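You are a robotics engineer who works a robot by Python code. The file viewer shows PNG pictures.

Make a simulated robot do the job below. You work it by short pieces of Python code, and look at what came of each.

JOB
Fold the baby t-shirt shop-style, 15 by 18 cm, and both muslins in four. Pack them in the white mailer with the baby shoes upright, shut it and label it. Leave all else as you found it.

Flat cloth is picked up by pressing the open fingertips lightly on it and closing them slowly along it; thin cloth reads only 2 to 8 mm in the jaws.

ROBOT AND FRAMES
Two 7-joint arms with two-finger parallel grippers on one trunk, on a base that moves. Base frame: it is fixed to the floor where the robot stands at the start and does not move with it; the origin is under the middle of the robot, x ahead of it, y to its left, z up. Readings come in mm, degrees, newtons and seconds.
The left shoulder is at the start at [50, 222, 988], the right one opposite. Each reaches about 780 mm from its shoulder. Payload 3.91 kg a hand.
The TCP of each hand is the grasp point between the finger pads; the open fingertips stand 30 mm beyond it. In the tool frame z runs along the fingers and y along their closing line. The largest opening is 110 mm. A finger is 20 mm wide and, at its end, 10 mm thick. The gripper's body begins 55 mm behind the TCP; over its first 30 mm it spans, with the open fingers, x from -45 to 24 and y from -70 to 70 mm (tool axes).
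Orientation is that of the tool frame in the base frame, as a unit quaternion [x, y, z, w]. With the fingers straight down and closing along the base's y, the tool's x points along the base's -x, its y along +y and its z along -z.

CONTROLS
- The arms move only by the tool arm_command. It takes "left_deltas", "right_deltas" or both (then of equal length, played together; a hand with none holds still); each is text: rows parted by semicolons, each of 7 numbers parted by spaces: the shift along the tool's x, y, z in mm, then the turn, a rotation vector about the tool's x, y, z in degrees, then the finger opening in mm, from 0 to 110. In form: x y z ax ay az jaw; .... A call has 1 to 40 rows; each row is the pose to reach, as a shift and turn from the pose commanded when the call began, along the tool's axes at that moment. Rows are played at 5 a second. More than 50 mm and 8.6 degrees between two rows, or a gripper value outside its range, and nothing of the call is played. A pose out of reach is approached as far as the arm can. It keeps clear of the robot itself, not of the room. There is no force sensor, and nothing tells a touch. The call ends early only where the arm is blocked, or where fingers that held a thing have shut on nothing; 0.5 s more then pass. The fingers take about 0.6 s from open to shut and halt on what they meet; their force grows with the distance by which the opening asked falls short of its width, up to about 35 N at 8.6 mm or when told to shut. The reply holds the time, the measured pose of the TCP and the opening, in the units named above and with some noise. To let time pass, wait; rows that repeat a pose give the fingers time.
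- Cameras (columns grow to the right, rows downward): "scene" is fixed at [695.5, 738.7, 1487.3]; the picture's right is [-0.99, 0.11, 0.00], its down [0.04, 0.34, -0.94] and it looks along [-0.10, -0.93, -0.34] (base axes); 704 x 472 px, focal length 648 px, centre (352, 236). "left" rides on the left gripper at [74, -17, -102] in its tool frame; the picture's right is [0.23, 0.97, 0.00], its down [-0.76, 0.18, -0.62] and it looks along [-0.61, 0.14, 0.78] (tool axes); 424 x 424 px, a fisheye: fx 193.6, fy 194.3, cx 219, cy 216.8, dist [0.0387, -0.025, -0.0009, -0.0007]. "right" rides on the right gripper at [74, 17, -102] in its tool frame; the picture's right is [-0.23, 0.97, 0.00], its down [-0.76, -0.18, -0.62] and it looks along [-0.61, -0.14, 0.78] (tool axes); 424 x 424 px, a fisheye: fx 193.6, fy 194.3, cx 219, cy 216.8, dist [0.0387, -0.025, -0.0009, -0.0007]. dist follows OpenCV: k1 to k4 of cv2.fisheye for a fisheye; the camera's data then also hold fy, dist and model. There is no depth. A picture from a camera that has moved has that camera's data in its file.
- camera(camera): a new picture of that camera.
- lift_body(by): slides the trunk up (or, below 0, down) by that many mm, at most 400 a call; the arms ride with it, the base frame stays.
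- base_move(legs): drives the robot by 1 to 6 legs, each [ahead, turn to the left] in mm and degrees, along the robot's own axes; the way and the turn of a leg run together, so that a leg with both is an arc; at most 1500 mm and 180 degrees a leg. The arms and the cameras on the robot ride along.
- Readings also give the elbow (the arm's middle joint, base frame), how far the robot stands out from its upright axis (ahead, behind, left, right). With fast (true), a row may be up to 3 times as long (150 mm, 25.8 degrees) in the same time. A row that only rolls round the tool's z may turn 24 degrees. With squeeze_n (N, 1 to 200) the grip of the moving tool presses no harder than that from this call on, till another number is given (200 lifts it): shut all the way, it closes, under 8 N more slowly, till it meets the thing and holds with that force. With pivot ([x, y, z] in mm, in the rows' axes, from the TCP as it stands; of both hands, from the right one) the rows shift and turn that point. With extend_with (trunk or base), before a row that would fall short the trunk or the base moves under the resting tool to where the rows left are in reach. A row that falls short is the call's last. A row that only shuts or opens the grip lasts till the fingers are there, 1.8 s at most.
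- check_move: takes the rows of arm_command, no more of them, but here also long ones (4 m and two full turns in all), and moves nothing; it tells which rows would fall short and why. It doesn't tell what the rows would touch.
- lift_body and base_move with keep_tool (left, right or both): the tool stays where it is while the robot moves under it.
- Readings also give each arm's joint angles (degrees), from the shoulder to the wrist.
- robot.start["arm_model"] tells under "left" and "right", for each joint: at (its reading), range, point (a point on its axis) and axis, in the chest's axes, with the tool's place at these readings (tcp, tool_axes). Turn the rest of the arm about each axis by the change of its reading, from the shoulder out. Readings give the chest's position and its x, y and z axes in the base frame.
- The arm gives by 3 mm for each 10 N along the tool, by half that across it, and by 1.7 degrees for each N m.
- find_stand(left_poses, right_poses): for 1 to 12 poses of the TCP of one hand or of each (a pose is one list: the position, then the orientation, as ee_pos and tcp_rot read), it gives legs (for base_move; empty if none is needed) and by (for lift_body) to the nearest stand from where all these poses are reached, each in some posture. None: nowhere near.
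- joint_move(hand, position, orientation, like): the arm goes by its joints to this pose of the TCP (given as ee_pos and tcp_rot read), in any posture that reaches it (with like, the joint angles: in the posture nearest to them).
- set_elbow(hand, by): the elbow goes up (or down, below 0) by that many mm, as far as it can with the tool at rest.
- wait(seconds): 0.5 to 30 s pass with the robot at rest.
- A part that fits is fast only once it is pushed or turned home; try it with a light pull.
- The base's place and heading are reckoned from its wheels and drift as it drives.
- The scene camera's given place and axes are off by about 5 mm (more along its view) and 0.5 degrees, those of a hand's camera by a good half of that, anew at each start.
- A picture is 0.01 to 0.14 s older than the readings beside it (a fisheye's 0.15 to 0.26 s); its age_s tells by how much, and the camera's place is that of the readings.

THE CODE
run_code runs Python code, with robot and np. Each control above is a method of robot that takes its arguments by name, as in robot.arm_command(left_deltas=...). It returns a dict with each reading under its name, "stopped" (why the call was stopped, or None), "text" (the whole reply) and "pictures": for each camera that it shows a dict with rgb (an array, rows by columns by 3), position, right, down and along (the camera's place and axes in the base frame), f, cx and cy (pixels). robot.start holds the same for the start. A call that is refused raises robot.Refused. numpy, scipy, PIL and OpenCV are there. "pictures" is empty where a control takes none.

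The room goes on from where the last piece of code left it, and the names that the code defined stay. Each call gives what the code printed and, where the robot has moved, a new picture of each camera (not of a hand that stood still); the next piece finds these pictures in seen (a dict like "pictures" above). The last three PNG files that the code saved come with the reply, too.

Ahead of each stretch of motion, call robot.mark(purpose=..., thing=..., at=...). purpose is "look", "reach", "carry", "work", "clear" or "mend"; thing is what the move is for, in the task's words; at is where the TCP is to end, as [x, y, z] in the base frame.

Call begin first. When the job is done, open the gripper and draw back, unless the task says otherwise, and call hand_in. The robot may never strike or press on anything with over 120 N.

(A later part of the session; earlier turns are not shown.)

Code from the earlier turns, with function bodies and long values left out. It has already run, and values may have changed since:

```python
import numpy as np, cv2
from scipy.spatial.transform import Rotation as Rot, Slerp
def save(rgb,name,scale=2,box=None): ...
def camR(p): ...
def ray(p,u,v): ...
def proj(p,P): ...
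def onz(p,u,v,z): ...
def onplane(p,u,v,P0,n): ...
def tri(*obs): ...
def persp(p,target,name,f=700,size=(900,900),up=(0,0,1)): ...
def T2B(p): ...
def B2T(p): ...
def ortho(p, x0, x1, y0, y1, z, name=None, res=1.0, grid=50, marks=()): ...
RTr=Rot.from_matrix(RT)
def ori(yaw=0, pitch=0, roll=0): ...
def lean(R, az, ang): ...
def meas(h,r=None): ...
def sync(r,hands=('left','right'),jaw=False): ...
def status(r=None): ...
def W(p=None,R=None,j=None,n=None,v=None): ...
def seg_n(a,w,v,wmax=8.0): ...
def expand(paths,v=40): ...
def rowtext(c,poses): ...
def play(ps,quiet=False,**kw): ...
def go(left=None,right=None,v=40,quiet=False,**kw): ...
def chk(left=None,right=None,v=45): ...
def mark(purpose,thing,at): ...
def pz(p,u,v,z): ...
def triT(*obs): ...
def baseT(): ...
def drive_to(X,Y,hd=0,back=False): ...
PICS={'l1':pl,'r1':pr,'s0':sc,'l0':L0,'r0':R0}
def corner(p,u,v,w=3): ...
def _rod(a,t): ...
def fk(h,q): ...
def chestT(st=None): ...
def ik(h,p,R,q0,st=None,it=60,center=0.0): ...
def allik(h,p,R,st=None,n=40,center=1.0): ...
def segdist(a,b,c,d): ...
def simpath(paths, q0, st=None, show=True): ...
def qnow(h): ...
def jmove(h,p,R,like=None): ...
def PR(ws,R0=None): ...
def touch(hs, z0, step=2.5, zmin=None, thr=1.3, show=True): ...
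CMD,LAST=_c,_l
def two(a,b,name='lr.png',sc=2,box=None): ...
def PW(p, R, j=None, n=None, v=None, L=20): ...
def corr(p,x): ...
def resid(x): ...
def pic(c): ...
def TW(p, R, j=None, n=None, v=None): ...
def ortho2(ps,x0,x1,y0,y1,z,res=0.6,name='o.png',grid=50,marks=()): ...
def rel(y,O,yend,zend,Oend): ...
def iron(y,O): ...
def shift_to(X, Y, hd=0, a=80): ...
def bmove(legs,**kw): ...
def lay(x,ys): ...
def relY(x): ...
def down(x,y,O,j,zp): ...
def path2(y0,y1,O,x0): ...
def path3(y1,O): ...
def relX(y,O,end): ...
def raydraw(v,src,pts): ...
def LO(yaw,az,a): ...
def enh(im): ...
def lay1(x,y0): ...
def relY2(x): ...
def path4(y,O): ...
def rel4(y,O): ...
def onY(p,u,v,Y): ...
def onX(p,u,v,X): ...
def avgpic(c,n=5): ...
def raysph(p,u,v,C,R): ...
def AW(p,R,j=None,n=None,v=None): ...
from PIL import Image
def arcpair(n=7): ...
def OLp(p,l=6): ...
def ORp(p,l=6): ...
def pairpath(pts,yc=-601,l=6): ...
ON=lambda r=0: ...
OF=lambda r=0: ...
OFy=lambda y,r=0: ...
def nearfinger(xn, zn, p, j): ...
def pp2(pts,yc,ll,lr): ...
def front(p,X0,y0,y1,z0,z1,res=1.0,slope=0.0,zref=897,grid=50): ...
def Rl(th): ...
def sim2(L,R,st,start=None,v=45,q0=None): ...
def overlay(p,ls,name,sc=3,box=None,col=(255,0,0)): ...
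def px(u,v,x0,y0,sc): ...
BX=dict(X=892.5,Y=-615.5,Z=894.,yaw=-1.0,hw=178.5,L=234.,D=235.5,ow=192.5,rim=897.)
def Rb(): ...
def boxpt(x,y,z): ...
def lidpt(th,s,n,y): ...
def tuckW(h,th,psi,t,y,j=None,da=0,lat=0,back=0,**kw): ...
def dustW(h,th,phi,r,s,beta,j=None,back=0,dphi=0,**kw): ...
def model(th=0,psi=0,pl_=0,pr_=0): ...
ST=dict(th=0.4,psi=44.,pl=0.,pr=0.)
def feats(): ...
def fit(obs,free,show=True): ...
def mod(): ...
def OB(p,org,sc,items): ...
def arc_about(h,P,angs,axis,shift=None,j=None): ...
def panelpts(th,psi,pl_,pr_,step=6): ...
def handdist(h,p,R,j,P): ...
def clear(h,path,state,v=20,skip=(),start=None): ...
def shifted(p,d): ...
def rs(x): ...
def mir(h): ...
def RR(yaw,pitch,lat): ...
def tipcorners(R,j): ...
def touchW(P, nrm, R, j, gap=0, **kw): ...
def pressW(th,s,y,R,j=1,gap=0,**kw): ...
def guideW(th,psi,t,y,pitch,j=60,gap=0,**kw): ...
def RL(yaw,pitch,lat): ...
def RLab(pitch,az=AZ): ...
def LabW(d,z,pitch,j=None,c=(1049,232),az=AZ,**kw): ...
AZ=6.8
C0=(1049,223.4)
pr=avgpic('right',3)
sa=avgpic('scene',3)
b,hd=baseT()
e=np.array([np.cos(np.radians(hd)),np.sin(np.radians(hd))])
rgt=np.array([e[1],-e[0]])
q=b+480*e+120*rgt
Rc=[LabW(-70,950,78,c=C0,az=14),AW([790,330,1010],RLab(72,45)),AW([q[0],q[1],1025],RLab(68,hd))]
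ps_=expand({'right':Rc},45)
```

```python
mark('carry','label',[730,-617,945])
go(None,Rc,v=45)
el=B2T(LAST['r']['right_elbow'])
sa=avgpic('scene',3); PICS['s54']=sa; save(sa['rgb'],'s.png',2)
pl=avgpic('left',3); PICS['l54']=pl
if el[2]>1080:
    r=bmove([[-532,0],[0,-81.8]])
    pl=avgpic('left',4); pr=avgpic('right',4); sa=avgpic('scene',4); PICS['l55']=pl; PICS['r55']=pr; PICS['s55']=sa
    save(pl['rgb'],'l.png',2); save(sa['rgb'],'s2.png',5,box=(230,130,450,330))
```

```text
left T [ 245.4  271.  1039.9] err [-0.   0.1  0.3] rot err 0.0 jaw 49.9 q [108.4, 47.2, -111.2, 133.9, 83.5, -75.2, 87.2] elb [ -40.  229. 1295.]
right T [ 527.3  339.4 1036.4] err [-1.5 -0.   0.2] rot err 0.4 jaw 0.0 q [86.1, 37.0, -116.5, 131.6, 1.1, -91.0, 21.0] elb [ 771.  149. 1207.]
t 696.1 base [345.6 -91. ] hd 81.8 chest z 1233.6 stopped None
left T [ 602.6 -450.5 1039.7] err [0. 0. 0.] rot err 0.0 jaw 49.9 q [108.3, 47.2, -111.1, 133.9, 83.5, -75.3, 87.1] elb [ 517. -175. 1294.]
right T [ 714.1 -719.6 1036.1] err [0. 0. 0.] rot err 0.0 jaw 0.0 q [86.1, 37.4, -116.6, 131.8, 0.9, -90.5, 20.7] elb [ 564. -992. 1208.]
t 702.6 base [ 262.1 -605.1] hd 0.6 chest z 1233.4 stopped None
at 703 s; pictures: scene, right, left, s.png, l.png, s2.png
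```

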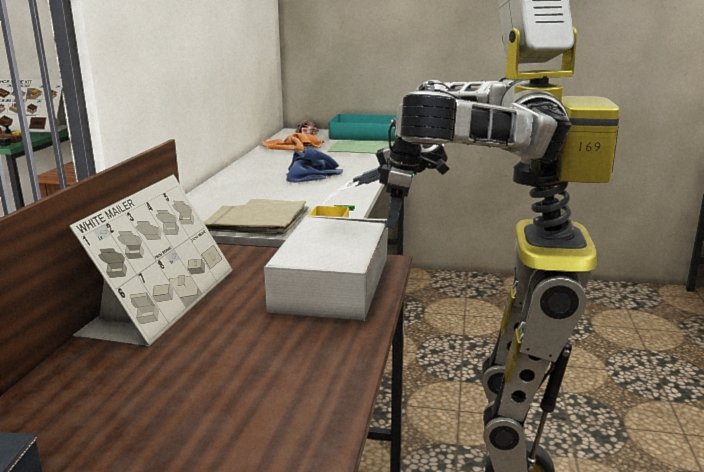

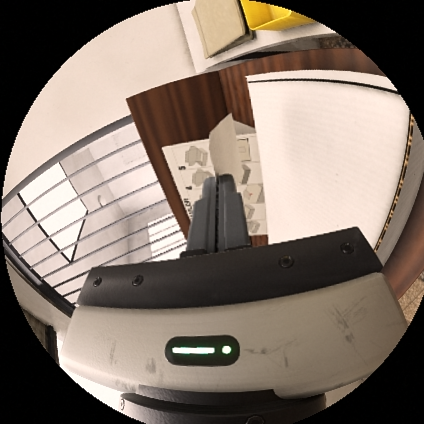

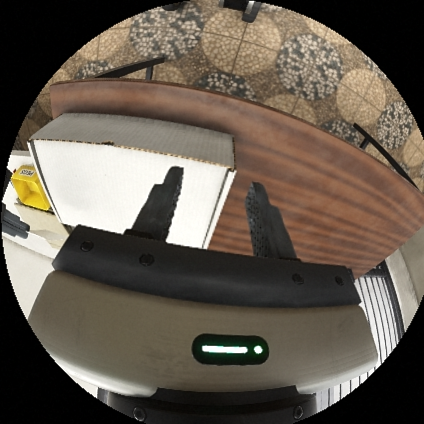

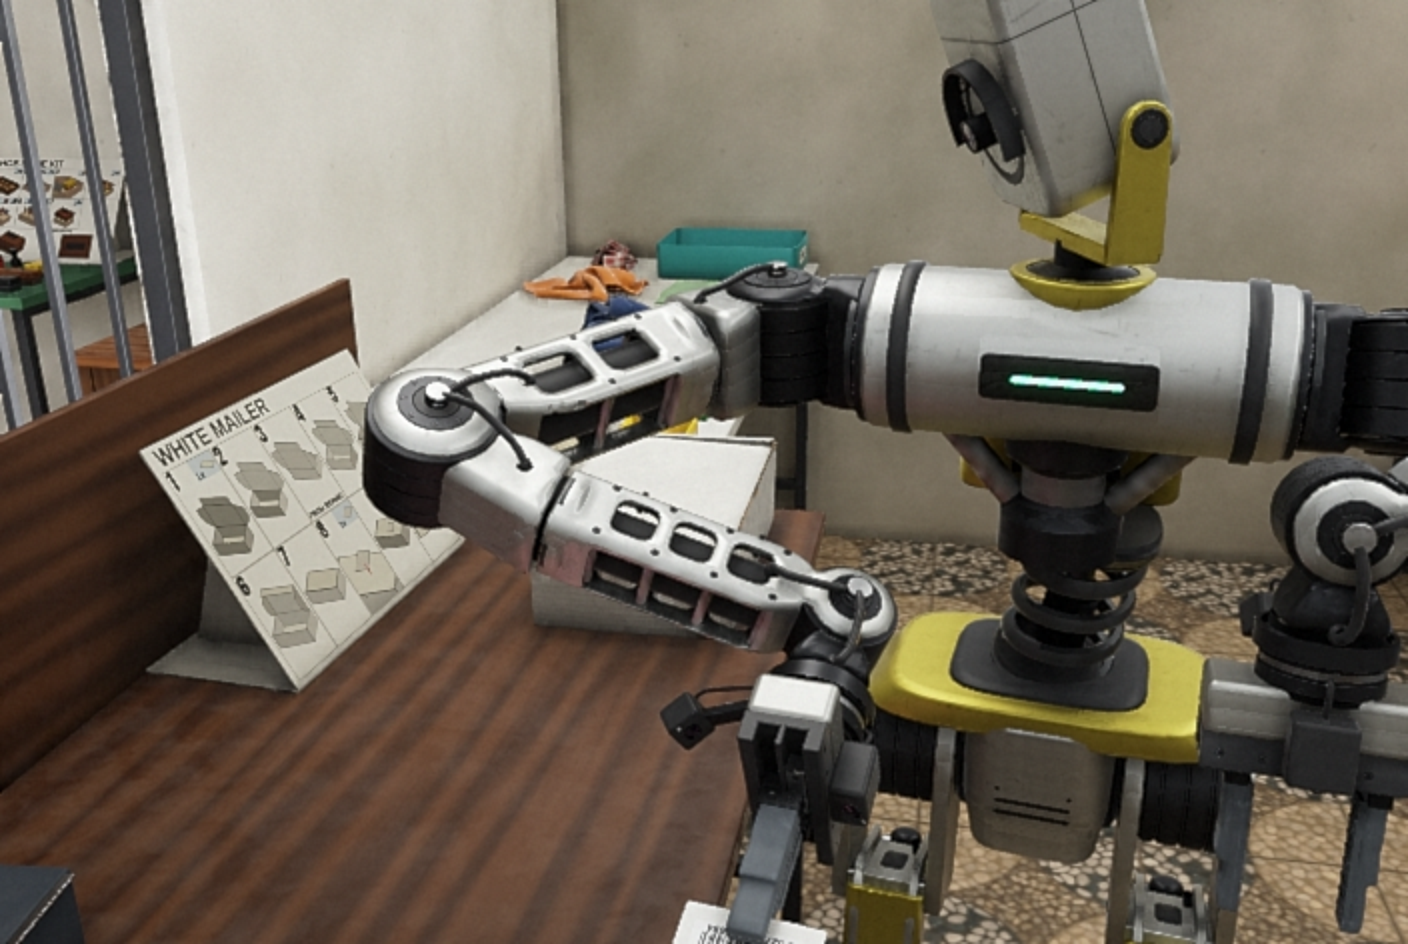

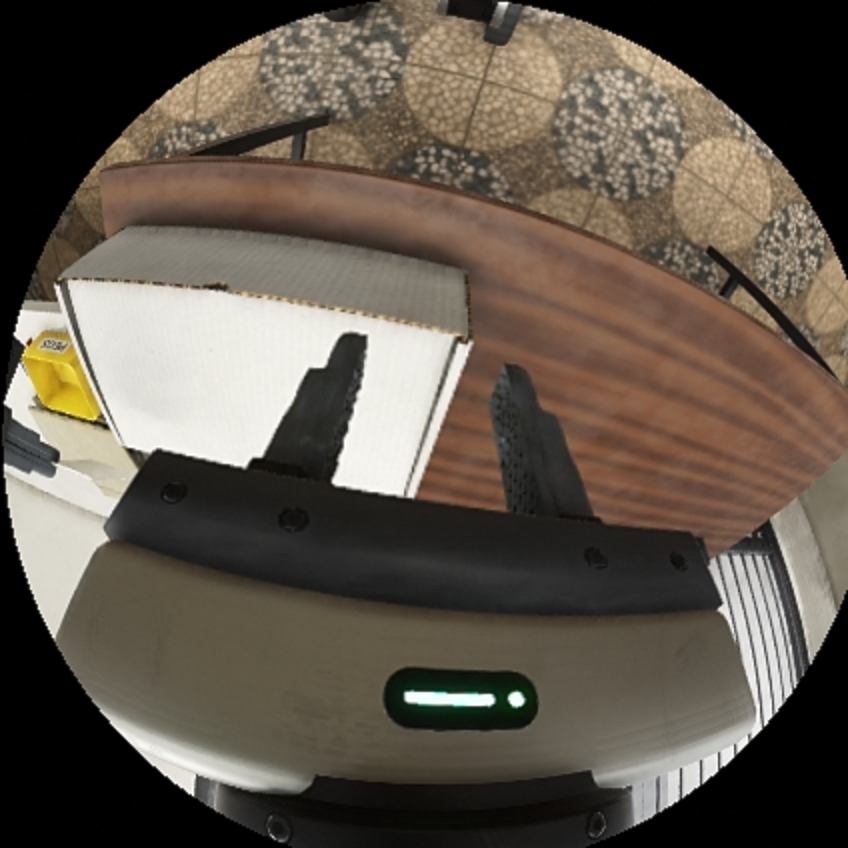

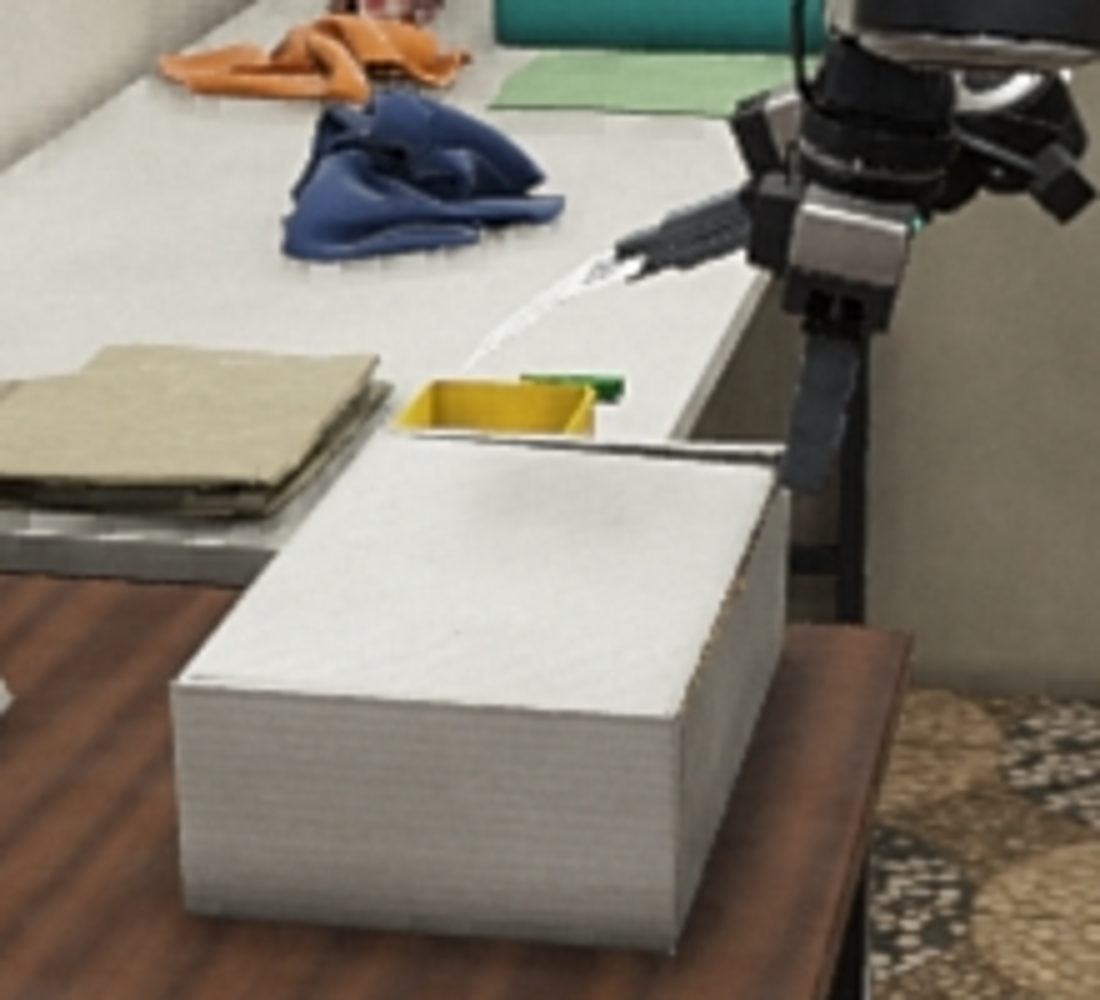

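```python
BX.update(rim=899.,ow=190.5,D=236.5); ST.update(th=91.3,psi=90,pl=90,pr=90)
o=OB(pl,(0,0),2,[('tfl',472,341),('bfl',468,272),('tfr',55,280),('bfr',128,227),('riml',417,495),('front',300,299)])
overlay(pr,[],'r.png',4,(190,50,424,270))
fit(o,['X','Y','yaw'])
overlay(pl,mod()[:3],'l.png',4,(0,90,270,270)); overlay(pr,mod()[:3],'r.png',4,(190,50,424,270))
p_,R_=meas('right'); tip=p_+R_.apply([0,0,30]); print(tip)
a=persp(pl,T2B(tip+[40,0,-25]),None,f=1500,size=(600,500)); b=persp(pr,T2B(tip+[40,0,-25]),None,f=900,size=(600,500)); Image.fromarray(np.hstack([a['rgb'],b['rgb']])).save('p.png')
```

```text
{'X': 899.8, 'Y': -602.7, 'yaw': 0.3} rms px 0.99 max 3.2
[ 741.9 -719.2 1024.9]
at 703 s; pictures: l.png, r.png, p.png
```

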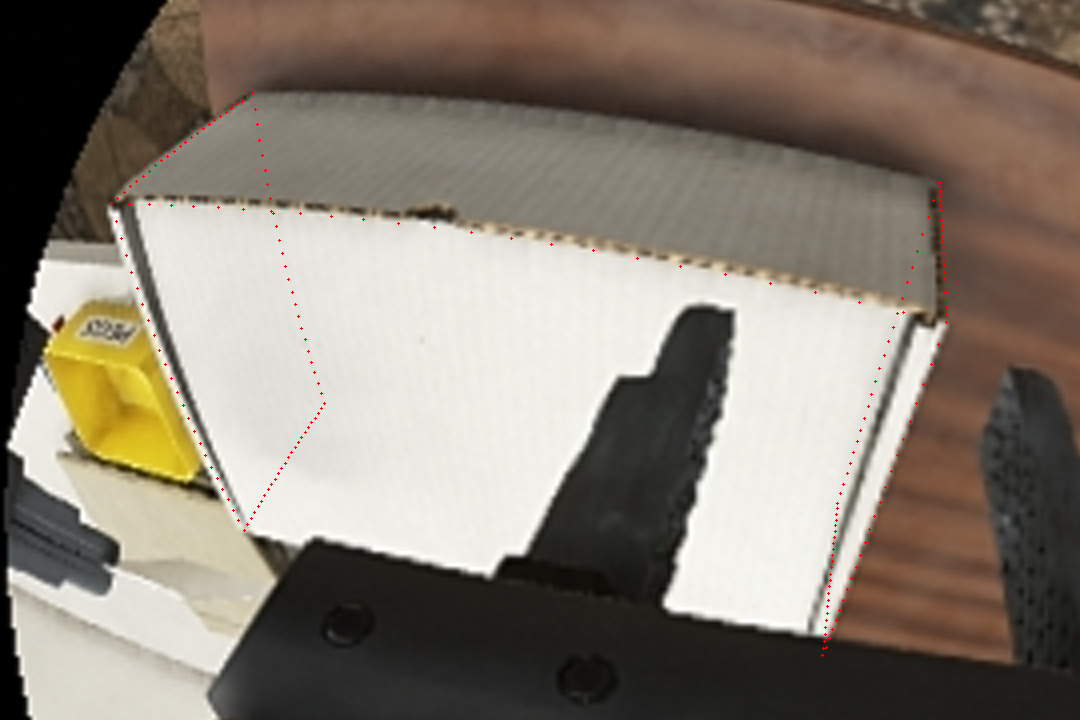

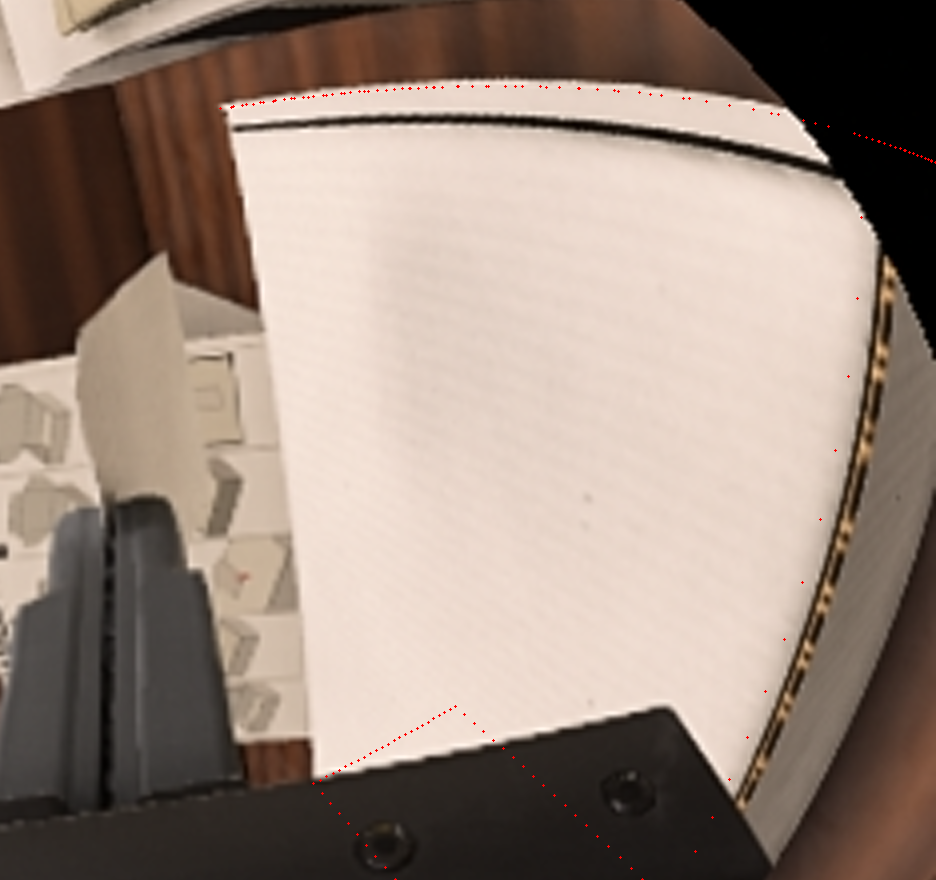

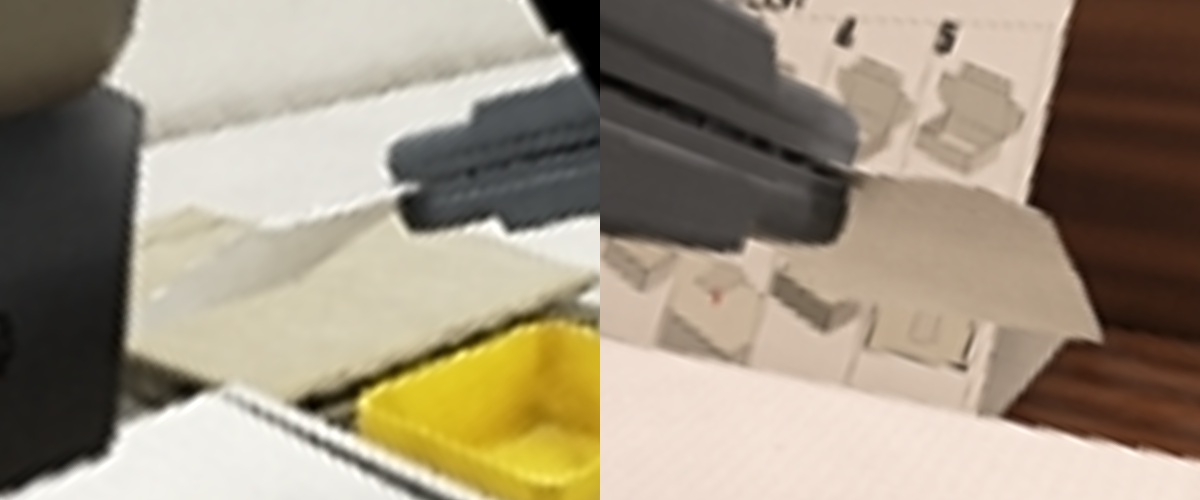

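```python
def onplaneT(p,u,v,P0,n):
    o,d=ray(p,u,v); o=B2T(o); d=RTr.inv().apply(d); return o+d*((np.array(P0)-o)@n)/(d@n)
xa=R_.apply([1,0,0]); print('tool x',xa.round(3))
for nm,u,v,off in (('far right',1103,343,38.7),('j3',1050,215,38.7),('j2',1000,193,38.7),('j1',920,175,38.7),('near right',848,175,38.7),('far left',778,258,-38.7)):
    P=onplaneT(b,u-600,v,tip+off*xa,xa); print(nm,(P-tip).round(1),R_.inv().apply(P-tip).round(1))
o+=OB(pr,(190,50),4,[('tbr',222,104),('rimr',500,79),('rimr',740,97),('front',885,280),('front',835,560),('front',750,790)])
fit(o,['X','Y','yaw','D'])
print(boxpt(-BX['D']/2,0,0))
```

```text
tool x [ 0. -1. -0.]
far right [ 79.7 -37.4 -55.9] [38.7 22.4 94.2]
j3 [ 16.5 -38.4  -6.8] [38.7  0.4 17.3]
j2 [-13.3 -38.9   4. ] [ 38.7   1.5 -14.4]
j1 [-42.8 -39.4  12.8] [ 38.7   4.3 -45.1]
near right [-59.7 -39.7  16.4] [ 38.7   7.3 -62.1]
far left [ 53.9  39.6 -36.4] [-38.7  13.5  64.1]
{'X': 900.0, 'Y': -605.8, 'yaw': -0.4, 'D': 240.4} rms px 1.34 max 2.6
[ 779.8 -605.     0. ]
at 703 s; pictures: none, as the robot has not moved
```

```python
BX.update(X=900.,Y=-604.5,yaw=-0.3,D=239.)
CX=-119.5
def zl(x): return 898.8+x*0.0225   # lid surface, x from the hinge (negative)
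def labW(x,h,pitch,j=None,**kw): return AW(boxpt(x,0,zl(x)+h),Rb()*Rl(pitch)*ori(90),j,**kw)
def lpW(x,gap,j=44,pitch=12,**kw): return touchW(boxpt(x,0,zl(x)),np.array([0,0,1.]),Rb()*ori(0,pitch),j,gap,**kw)
xf=CX+60
Rh=[labW(xf-80,95,68),labW(xf-80,68,68)]
Lh=[AW(boxpt(-120,130,1010),Rb()*ori(0,12),44),AW(boxpt(-70,95,985),Rb()*ori(0,12),44)]
Rl_=[labW(xf-80,54,68),labW(xf-88,40,69),labW(xf-94,28,70),labW(xf-97,19,72)]
Ll=[W(),AW(boxpt(-60,50,975),Rb()*ori(0,12)),AW(boxpt(-60,15,955),Rb()*ori(0,12)),lpW(xf-16,25),lpW(xf-16,-3)]
c=chk(Lh+Ll,Rh+Rl_)
w=Rl_[-1]; PP=panelpts(91.3,90,90,90,4); print({n:{k:round(float(v_)) for k,v_ in handdist('right',w['p'],w['R'],12,PP[n]).items()} for n in ('box','lid')})
sim2(Lh+Ll,Rh+Rl_,None)
```

```text
check(12 rows): every row is in reach
{'box': {'fing': 16, 'body': 11, 'cam': 43, 'wrist': 71}, 'lid': {'fing': 8, 'body': 21, 'cam': 54, 'wrist': 81}}
0  l e0 q[97, 46, -99, 125, 81, -82, 80] el[530, -181, 1257] r e0 q[10, 13, -40, 127, -28, -74, -49] el[382, -879, 947] d239
1  l e0 q[96, 42, -98, 115, 81, -81, 74] el[543, -196, 1254] r e0 q[11, 8, -43, 122, -32, -75, -47] el[390, -857, 946] d210
2  l e0 q[94, 38, -97, 104, 82, -80, 67] el[557, -215, 1250] r e0 q[15, 6, -48, 117, -35, -76, -43] el[405, -843, 949] d188
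3  l e0 q[93, 33, -96, 93, 82, -80, 60] el[571, -237, 1245] r e0 q[19, 4, -53, 111, -37, -77, -37] el[424, -830, 955] d178
4  l e0 q[90, 27, -94, 84, 81, -79, 58] el[585, -263, 1233] r e0 q[18, 5, -54, 109, -38, -76, -35] el[420, -834, 954] d181
5  l e0 q[88, 21, -93, 74, 79, -79, 54] el[595, -292, 1221] r e0 q[17, 5, -54, 108, -39, -74, -33] el[417, -838, 953] d189
6  l e0 q[88, 21, -93, 74, 79, -79, 54] el[595, -292, 1220] r e0 q[17, 6, -55, 106, -40, -73, -31] el[414, -841, 952] d195
7  l e0 q[87, 17, -92, 70, 78, -79, 54] el[601, -314, 1216] r e0 q[16, 6, -56, 105, -41, -72, -29] el[410, -843, 951] d194
8  l e0 q[86, 12, -92, 66, 78, -79, 54] el[606, -337, 1212] r e0 q[15, 7, -57, 105, -43, -71, -27] el[406, -846, 949] d196
9  l e0 q[83, 6, -90, 59, 75, -78, 54] el[607, -370, 1195] r e0 q[14, 8, -58, 103, -46, -69, -24] el[398, -849, 947] d193
10  l e0 q[78, 3, -89, 57, 70, -77, 55] el[604, -385, 1173] r e0 q[13, 8, -59, 102, -50, -68, -21] el[393, -852, 946] d182
11  l e0 q[74, 2, -87, 54, 66, -76, 54] el[599, -390, 1153] r e0 q[13, 8, -59, 102, -50, -68, -21] el[393, -852, 946] d172
at 703 s; pictures: scene
```

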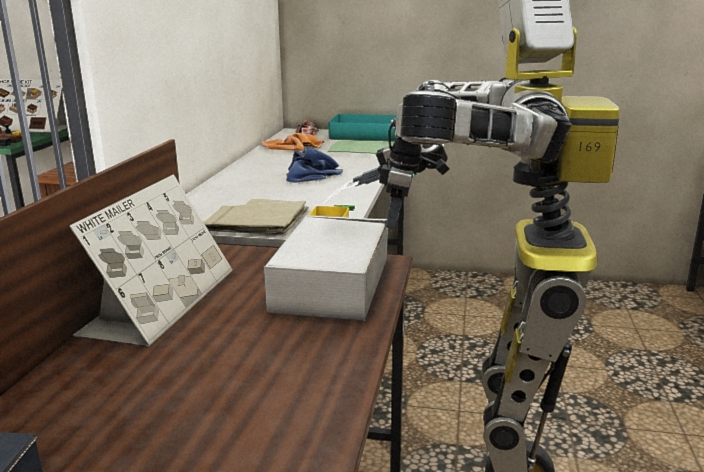

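```python
mark('carry','label',Rl_[-1]['p'])
go(Lh,Rh,v=40)
pl=avgpic('left',3); pr=avgpic('right',3); sa=avgpic('scene',3)
def rect(x0,x1,w): return [boxpt(x0,w,zl(x0)),boxpt(x1,w,zl(x1)),boxpt(x1,-w,zl(x1)),boxpt(x0,-w,zl(x0)),boxpt(x0,w,zl(x0))]
TG=[rect(CX-60,CX+60,39)]+mod()[:1]
overlay(pl,TG,'l.png',3,(0,0,330,290)); overlay(pr,TG,'r.png',3,(120,20,424,290))
```

```text
left T [ 824.1 -509.6 1013.8] err [-0.2 -0.5 -0.5] rot err 0.4 jaw 43.8 q [96.8, 19.4, -107.8, 74.4, 90.4, -69.9, 54.6] elb [ 597. -300. 1261.]
right T [ 733.  -603.2  975.2] err [0.3 0.5 0.3] rot err 0.2 jaw 0.0 q [75.7, 11.7, -113.8, 107.4, 2.5, -94.4, 23.8] elb [ 601. -867. 1152.]
t 704.6 base [ 262.1 -605.1] hd 0.6 chest z 1233.3 stopped None
at 705 s; pictures: scene, right, left, l.png, r.png
```

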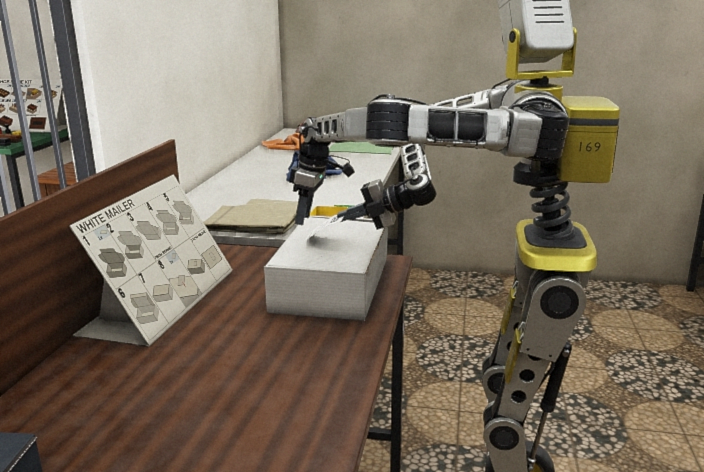

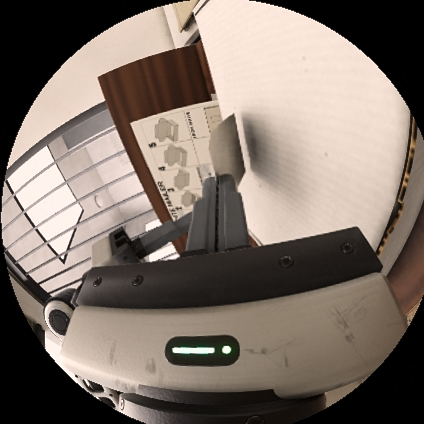

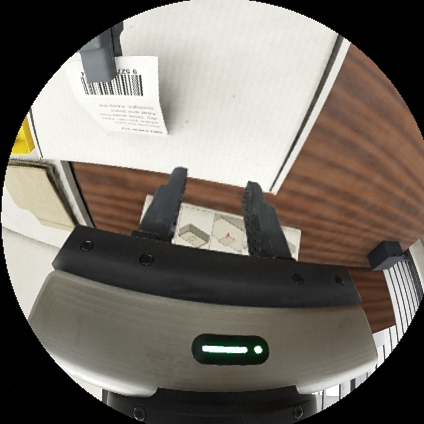

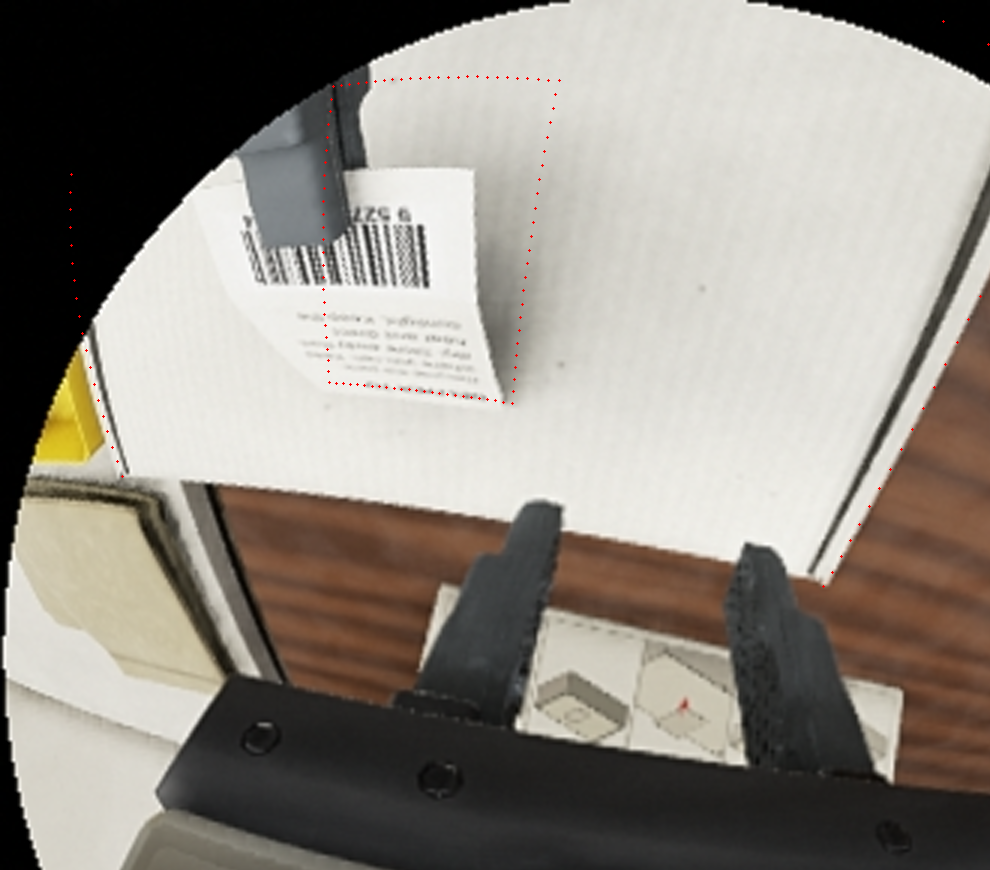

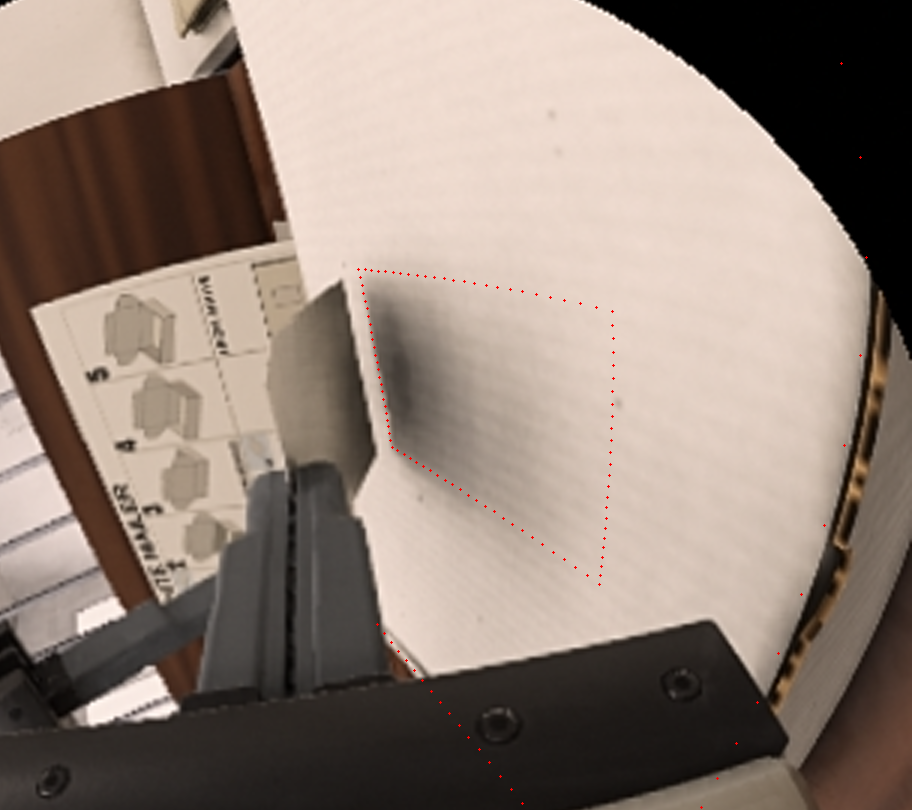

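```python
def t2(a,b): return triT((pl,*px(*a,0,0,3)),(pr,*px(*b,120,20,3)))
print('far left',t2((508,403),(377,455))); print('far right',t2((326,389),(342,280)))
print('speck',t2((327,407),(345,265))); print('speck',t2((561,365),(420,498)))
print('target',boxpt(xf,39,zl(xf)),boxpt(xf,-39,zl(xf)))
print('corners',pz(pl,*px(826,586,0,0,3),899).round(1),pz(pl,*px(122,478,0,0,3),899).round(1))
```

```text
far left (array([ 836.8, -565.2,  906.2]), [0.7, 0.7])
far right (array([ 839.2, -640.5,  905.5]), [0.2, 0.2])
speck (array([ 851.2, -644.8,  898.1]), [0.6, 0.6])
speck (array([ 821.4, -547.9,  897.5]), [0.3, 0.3])
target [ 840.7 -565.2  897.5] [ 840.3 -643.2  897.5]
corners [ 900.3 -412.8  899. ] [ 900.5 -796.1  899. ]
at 705 s; pictures: none, as the robot has not moved
```

```python
def labW(x,h,pitch,j=None,**kw): return AW(boxpt(x,0.3,zl(x)+h),Rot.from_euler('z',-1,degrees=True)*Rb()*Rl(pitch)*ori(90),j,**kw)
Rl_=[labW(xf-78,59,68),labW(xf-86.5,46,69),labW(xf-93.5,32,70),labW(xf-97,19.5,72)]
Ll=[AW(boxpt(-66,80,980),Rb()*ori(0,12)),AW(boxpt(-62,55,970),Rb()*ori(0,12)),AW(boxpt(-60,25,955),Rb()*ori(0,12)),lpW(xf-18,30)]
c=chk(Ll+[lpW(xf-18,-3)],Rl_,v=20)
if 'every row' in c['text']:
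    go(Ll,Rl_,v=18)
    pl=avgpic('left',3); pr=avgpic('right',3)
    overlay(pl,TG,'l.png',3,(60,0,380,290)); overlay(pr,TG,'r.png',3,(120,20,424,290))
```

```text
check(9 rows): every row is in reach
left T [ 825.8 -604.8  958. ] err [-0.3 -0.7 -0.5] rot err 0.5 jaw 43.8 q [89.0, 1.7, -108.7, 58.2, 88.4, -67.0, 57.9] elb [ 610. -390. 1222.]
right T [ 714.6 -602.9  924. ] err [-0.4 -0.1 -0. ] rot err 0.3 jaw 0.0 q [68.1, 8.2, -119.4, 101.0, -6.4, -97.3, 29.0] elb [ 589. -850. 1114.]
t 706.8 base [ 262.1 -605.1] hd 0.6 chest z 1233.9 stopped None
at 707 s; pictures: scene, right, left, l.png, r.png
```

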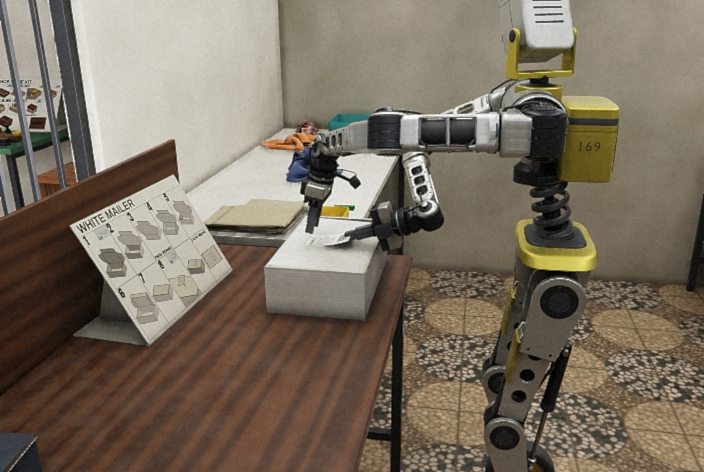

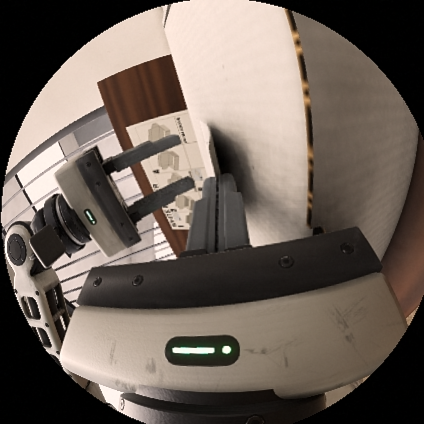

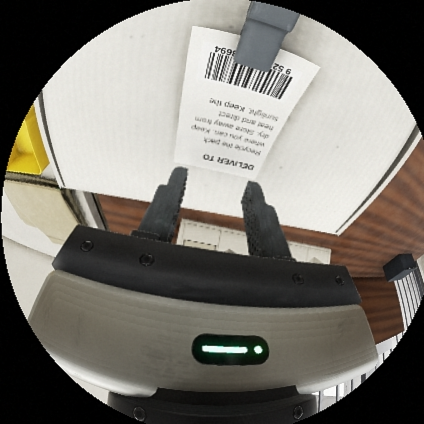

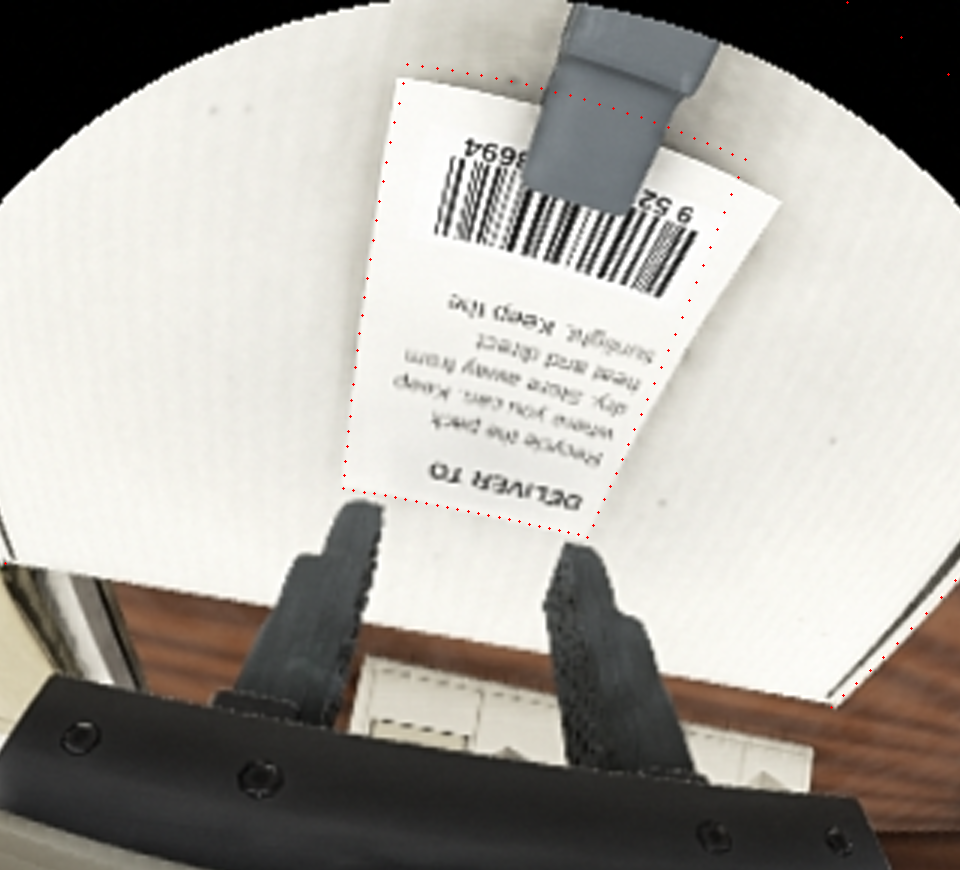

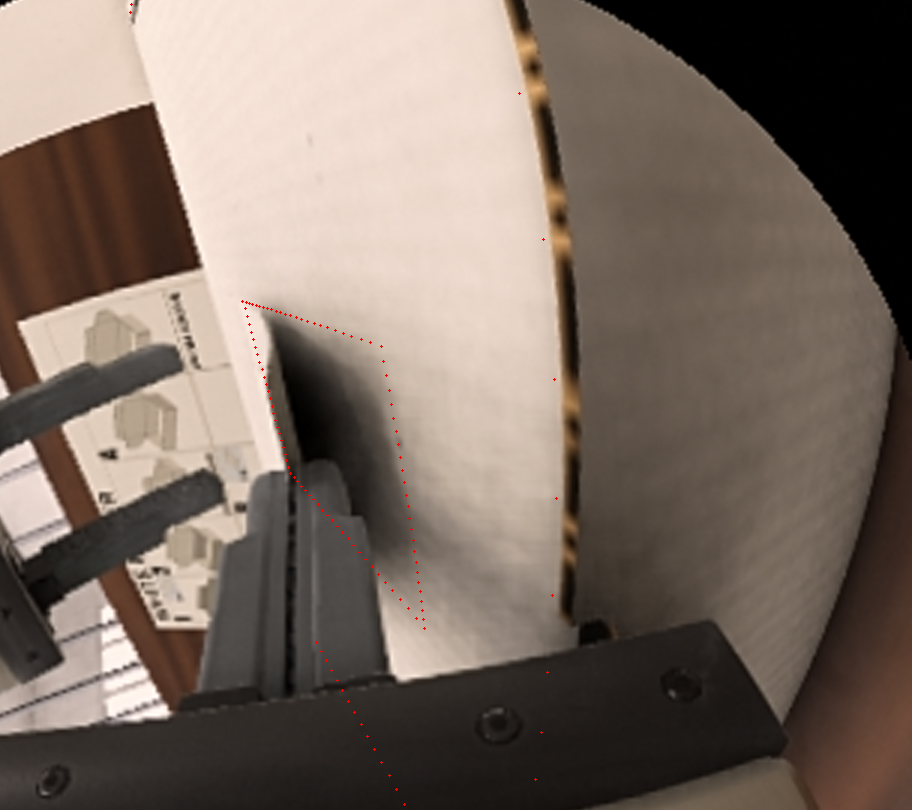

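```python
mark('work','label',lpW(xf-18,-3)['p'])
go([lpW(xf-18,6),lpW(xf-18,-3.5,v=6),W()],None,v=25)
p0,R0,_=CMD['right']
Rr=[W(p0+np.array([0,0,1.]),R0,13,n=2),W(p0+R0.apply([0,0,-36]),R0,13,v=14)]
mark('clear','label',Rr[-1]['p'])
go(None,Rr)
pl=avgpic('left',3); pr=avgpic('right',3)
overlay(pl,TG,'l.png',3,(60,0,380,290)); overlay(pr,TG,'r.png',3,(120,20,424,290))
```

```text
left T [ 826.  -604.7  930.2] err [-0.1 -0.6  5.2] rot err 0.4 jaw 43.5 q [85.4, 0.6, -109.2, 55.3, 86.6, -64.7, 57.1] elb [ 608. -395. 1204.]
right T [ 714.7 -603.   923.8] err [-0.3 -0.3 -0.2] rot err 0.1 jaw 0.0 q [68.0, 8.3, -119.4, 100.8, -6.7, -97.0, 29.3] elb [ 588. -850. 1113.]
t 708.1 base [ 262.1 -605.1] hd 0.6 chest z 1234.0 stopped None
left T [ 826.  -604.7  930.2] err [-0.1 -0.6  5.2] rot err 0.4 jaw 43.5 q [85.4, 0.6, -109.2, 55.3, 86.6, -64.7, 57.1] elb [ 608. -395. 1204.]
right T [ 680.7 -602.5  935.3] err [-0.  -0.5  0.1] rot err 0.2 jaw 13.0 q [67.6, 7.6, -120.2, 107.1, -7.0, -104.2, 29.3] elb [ 588. -847. 1112.]
t 710.7 base [ 262.1 -605.1] hd 0.6 chest z 1234.0 stopped None
at 711 s; pictures: scene, right, left, l.png, r.png
```

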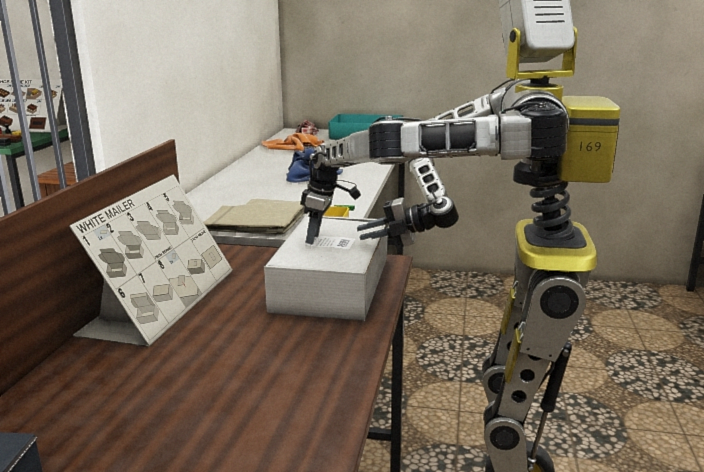

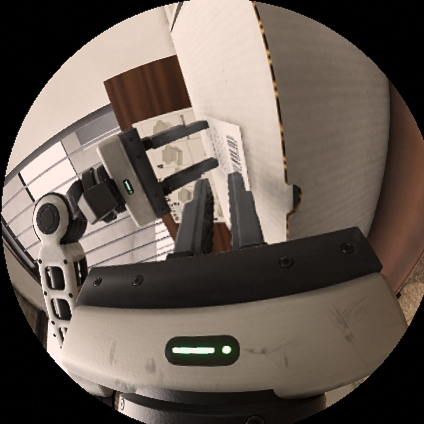

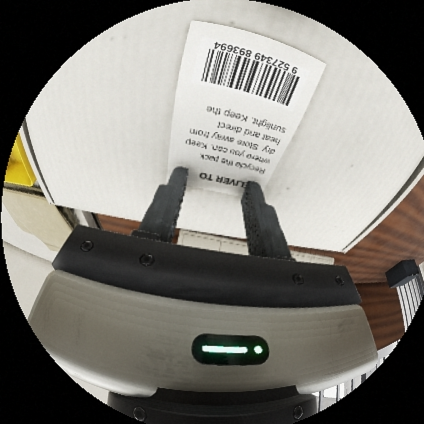

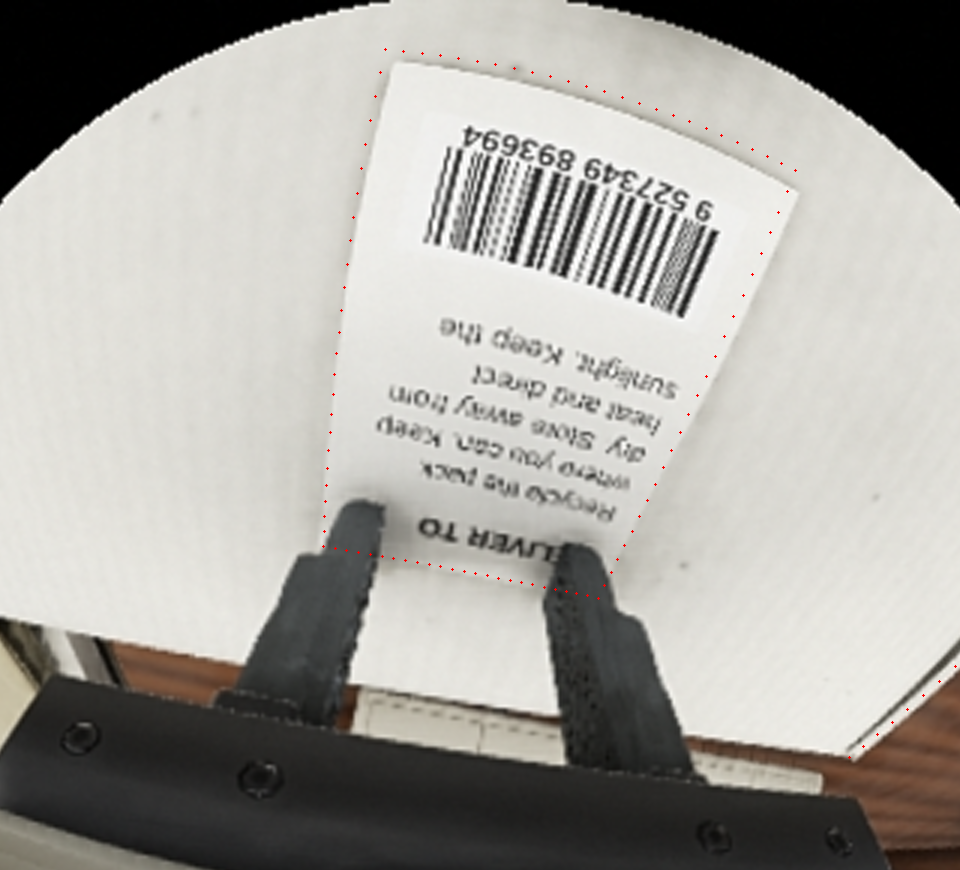

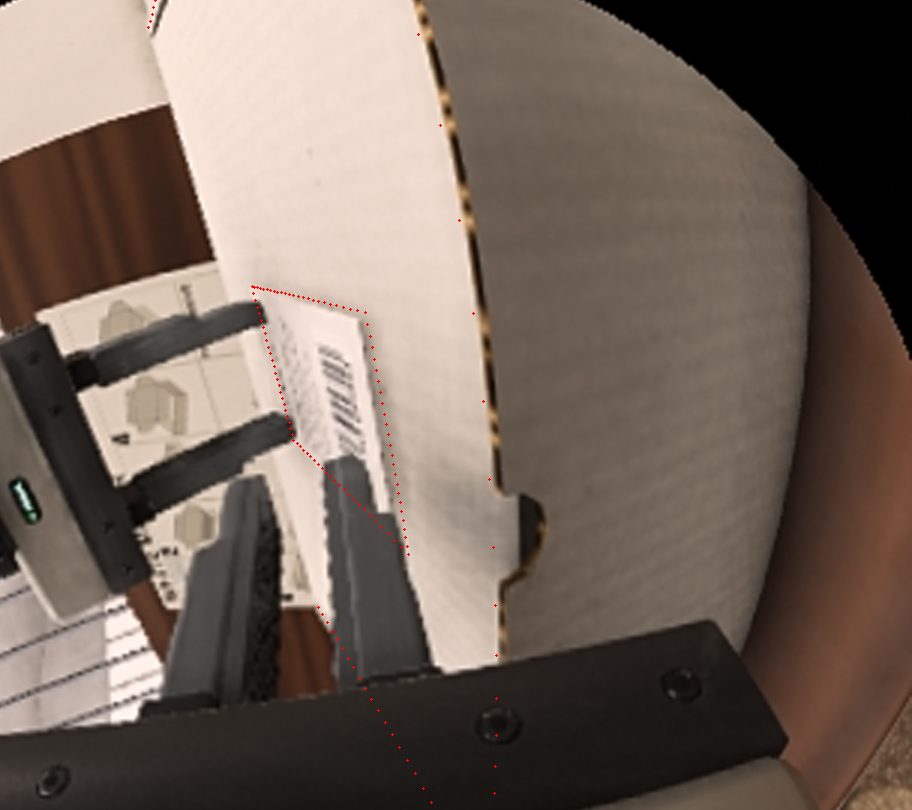

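```python
Rr=[AW([700,-715,950],Rb()*Rl(66)*ori(90),30),AW([655,-860,1035],Rb()*Rl(22)*ori(90),60)]
Lp=[]
xs=[xf-18,xf-49,xf-79,xf-110]; pits=[12,8,4,2]
for i in range(1,4):
    Lp+=[lpW(xs[i-1]-3,6,pitch=pits[i-1]),lpW(xs[i]+2,7,pitch=pits[i]),lpW(xs[i],-2.5,pitch=pits[i],v=6),W()]
c=chk([W(),W()]+Lp,Rr)
if 'every row' in c['text']:
    mark('clear','label',Rr[-1]['p'])
    go(None,Rr,v=45,quiet=True)
    mark('work','label',Lp[-2]['p'])
    for i in range(3):
        go(Lp[4*i:4*i+4],None,v=30,quiet=True); p_,R_=meas('left'); print('press',i,(p_-CMD['left'][0]).round(1))
    pl=avgpic('left',3); overlay(pl,TG,'l.png',3,(60,0,380,290))
```

```text
check(24 rows): every row is in reach
press 0 [ 0.9 -0.8  3.9]
press 1 [ 0.4 -0.6  3.4]
press 2 [ 0.6 -0.5  3. ]
at 716 s; pictures: scene, right, left, l.png
```

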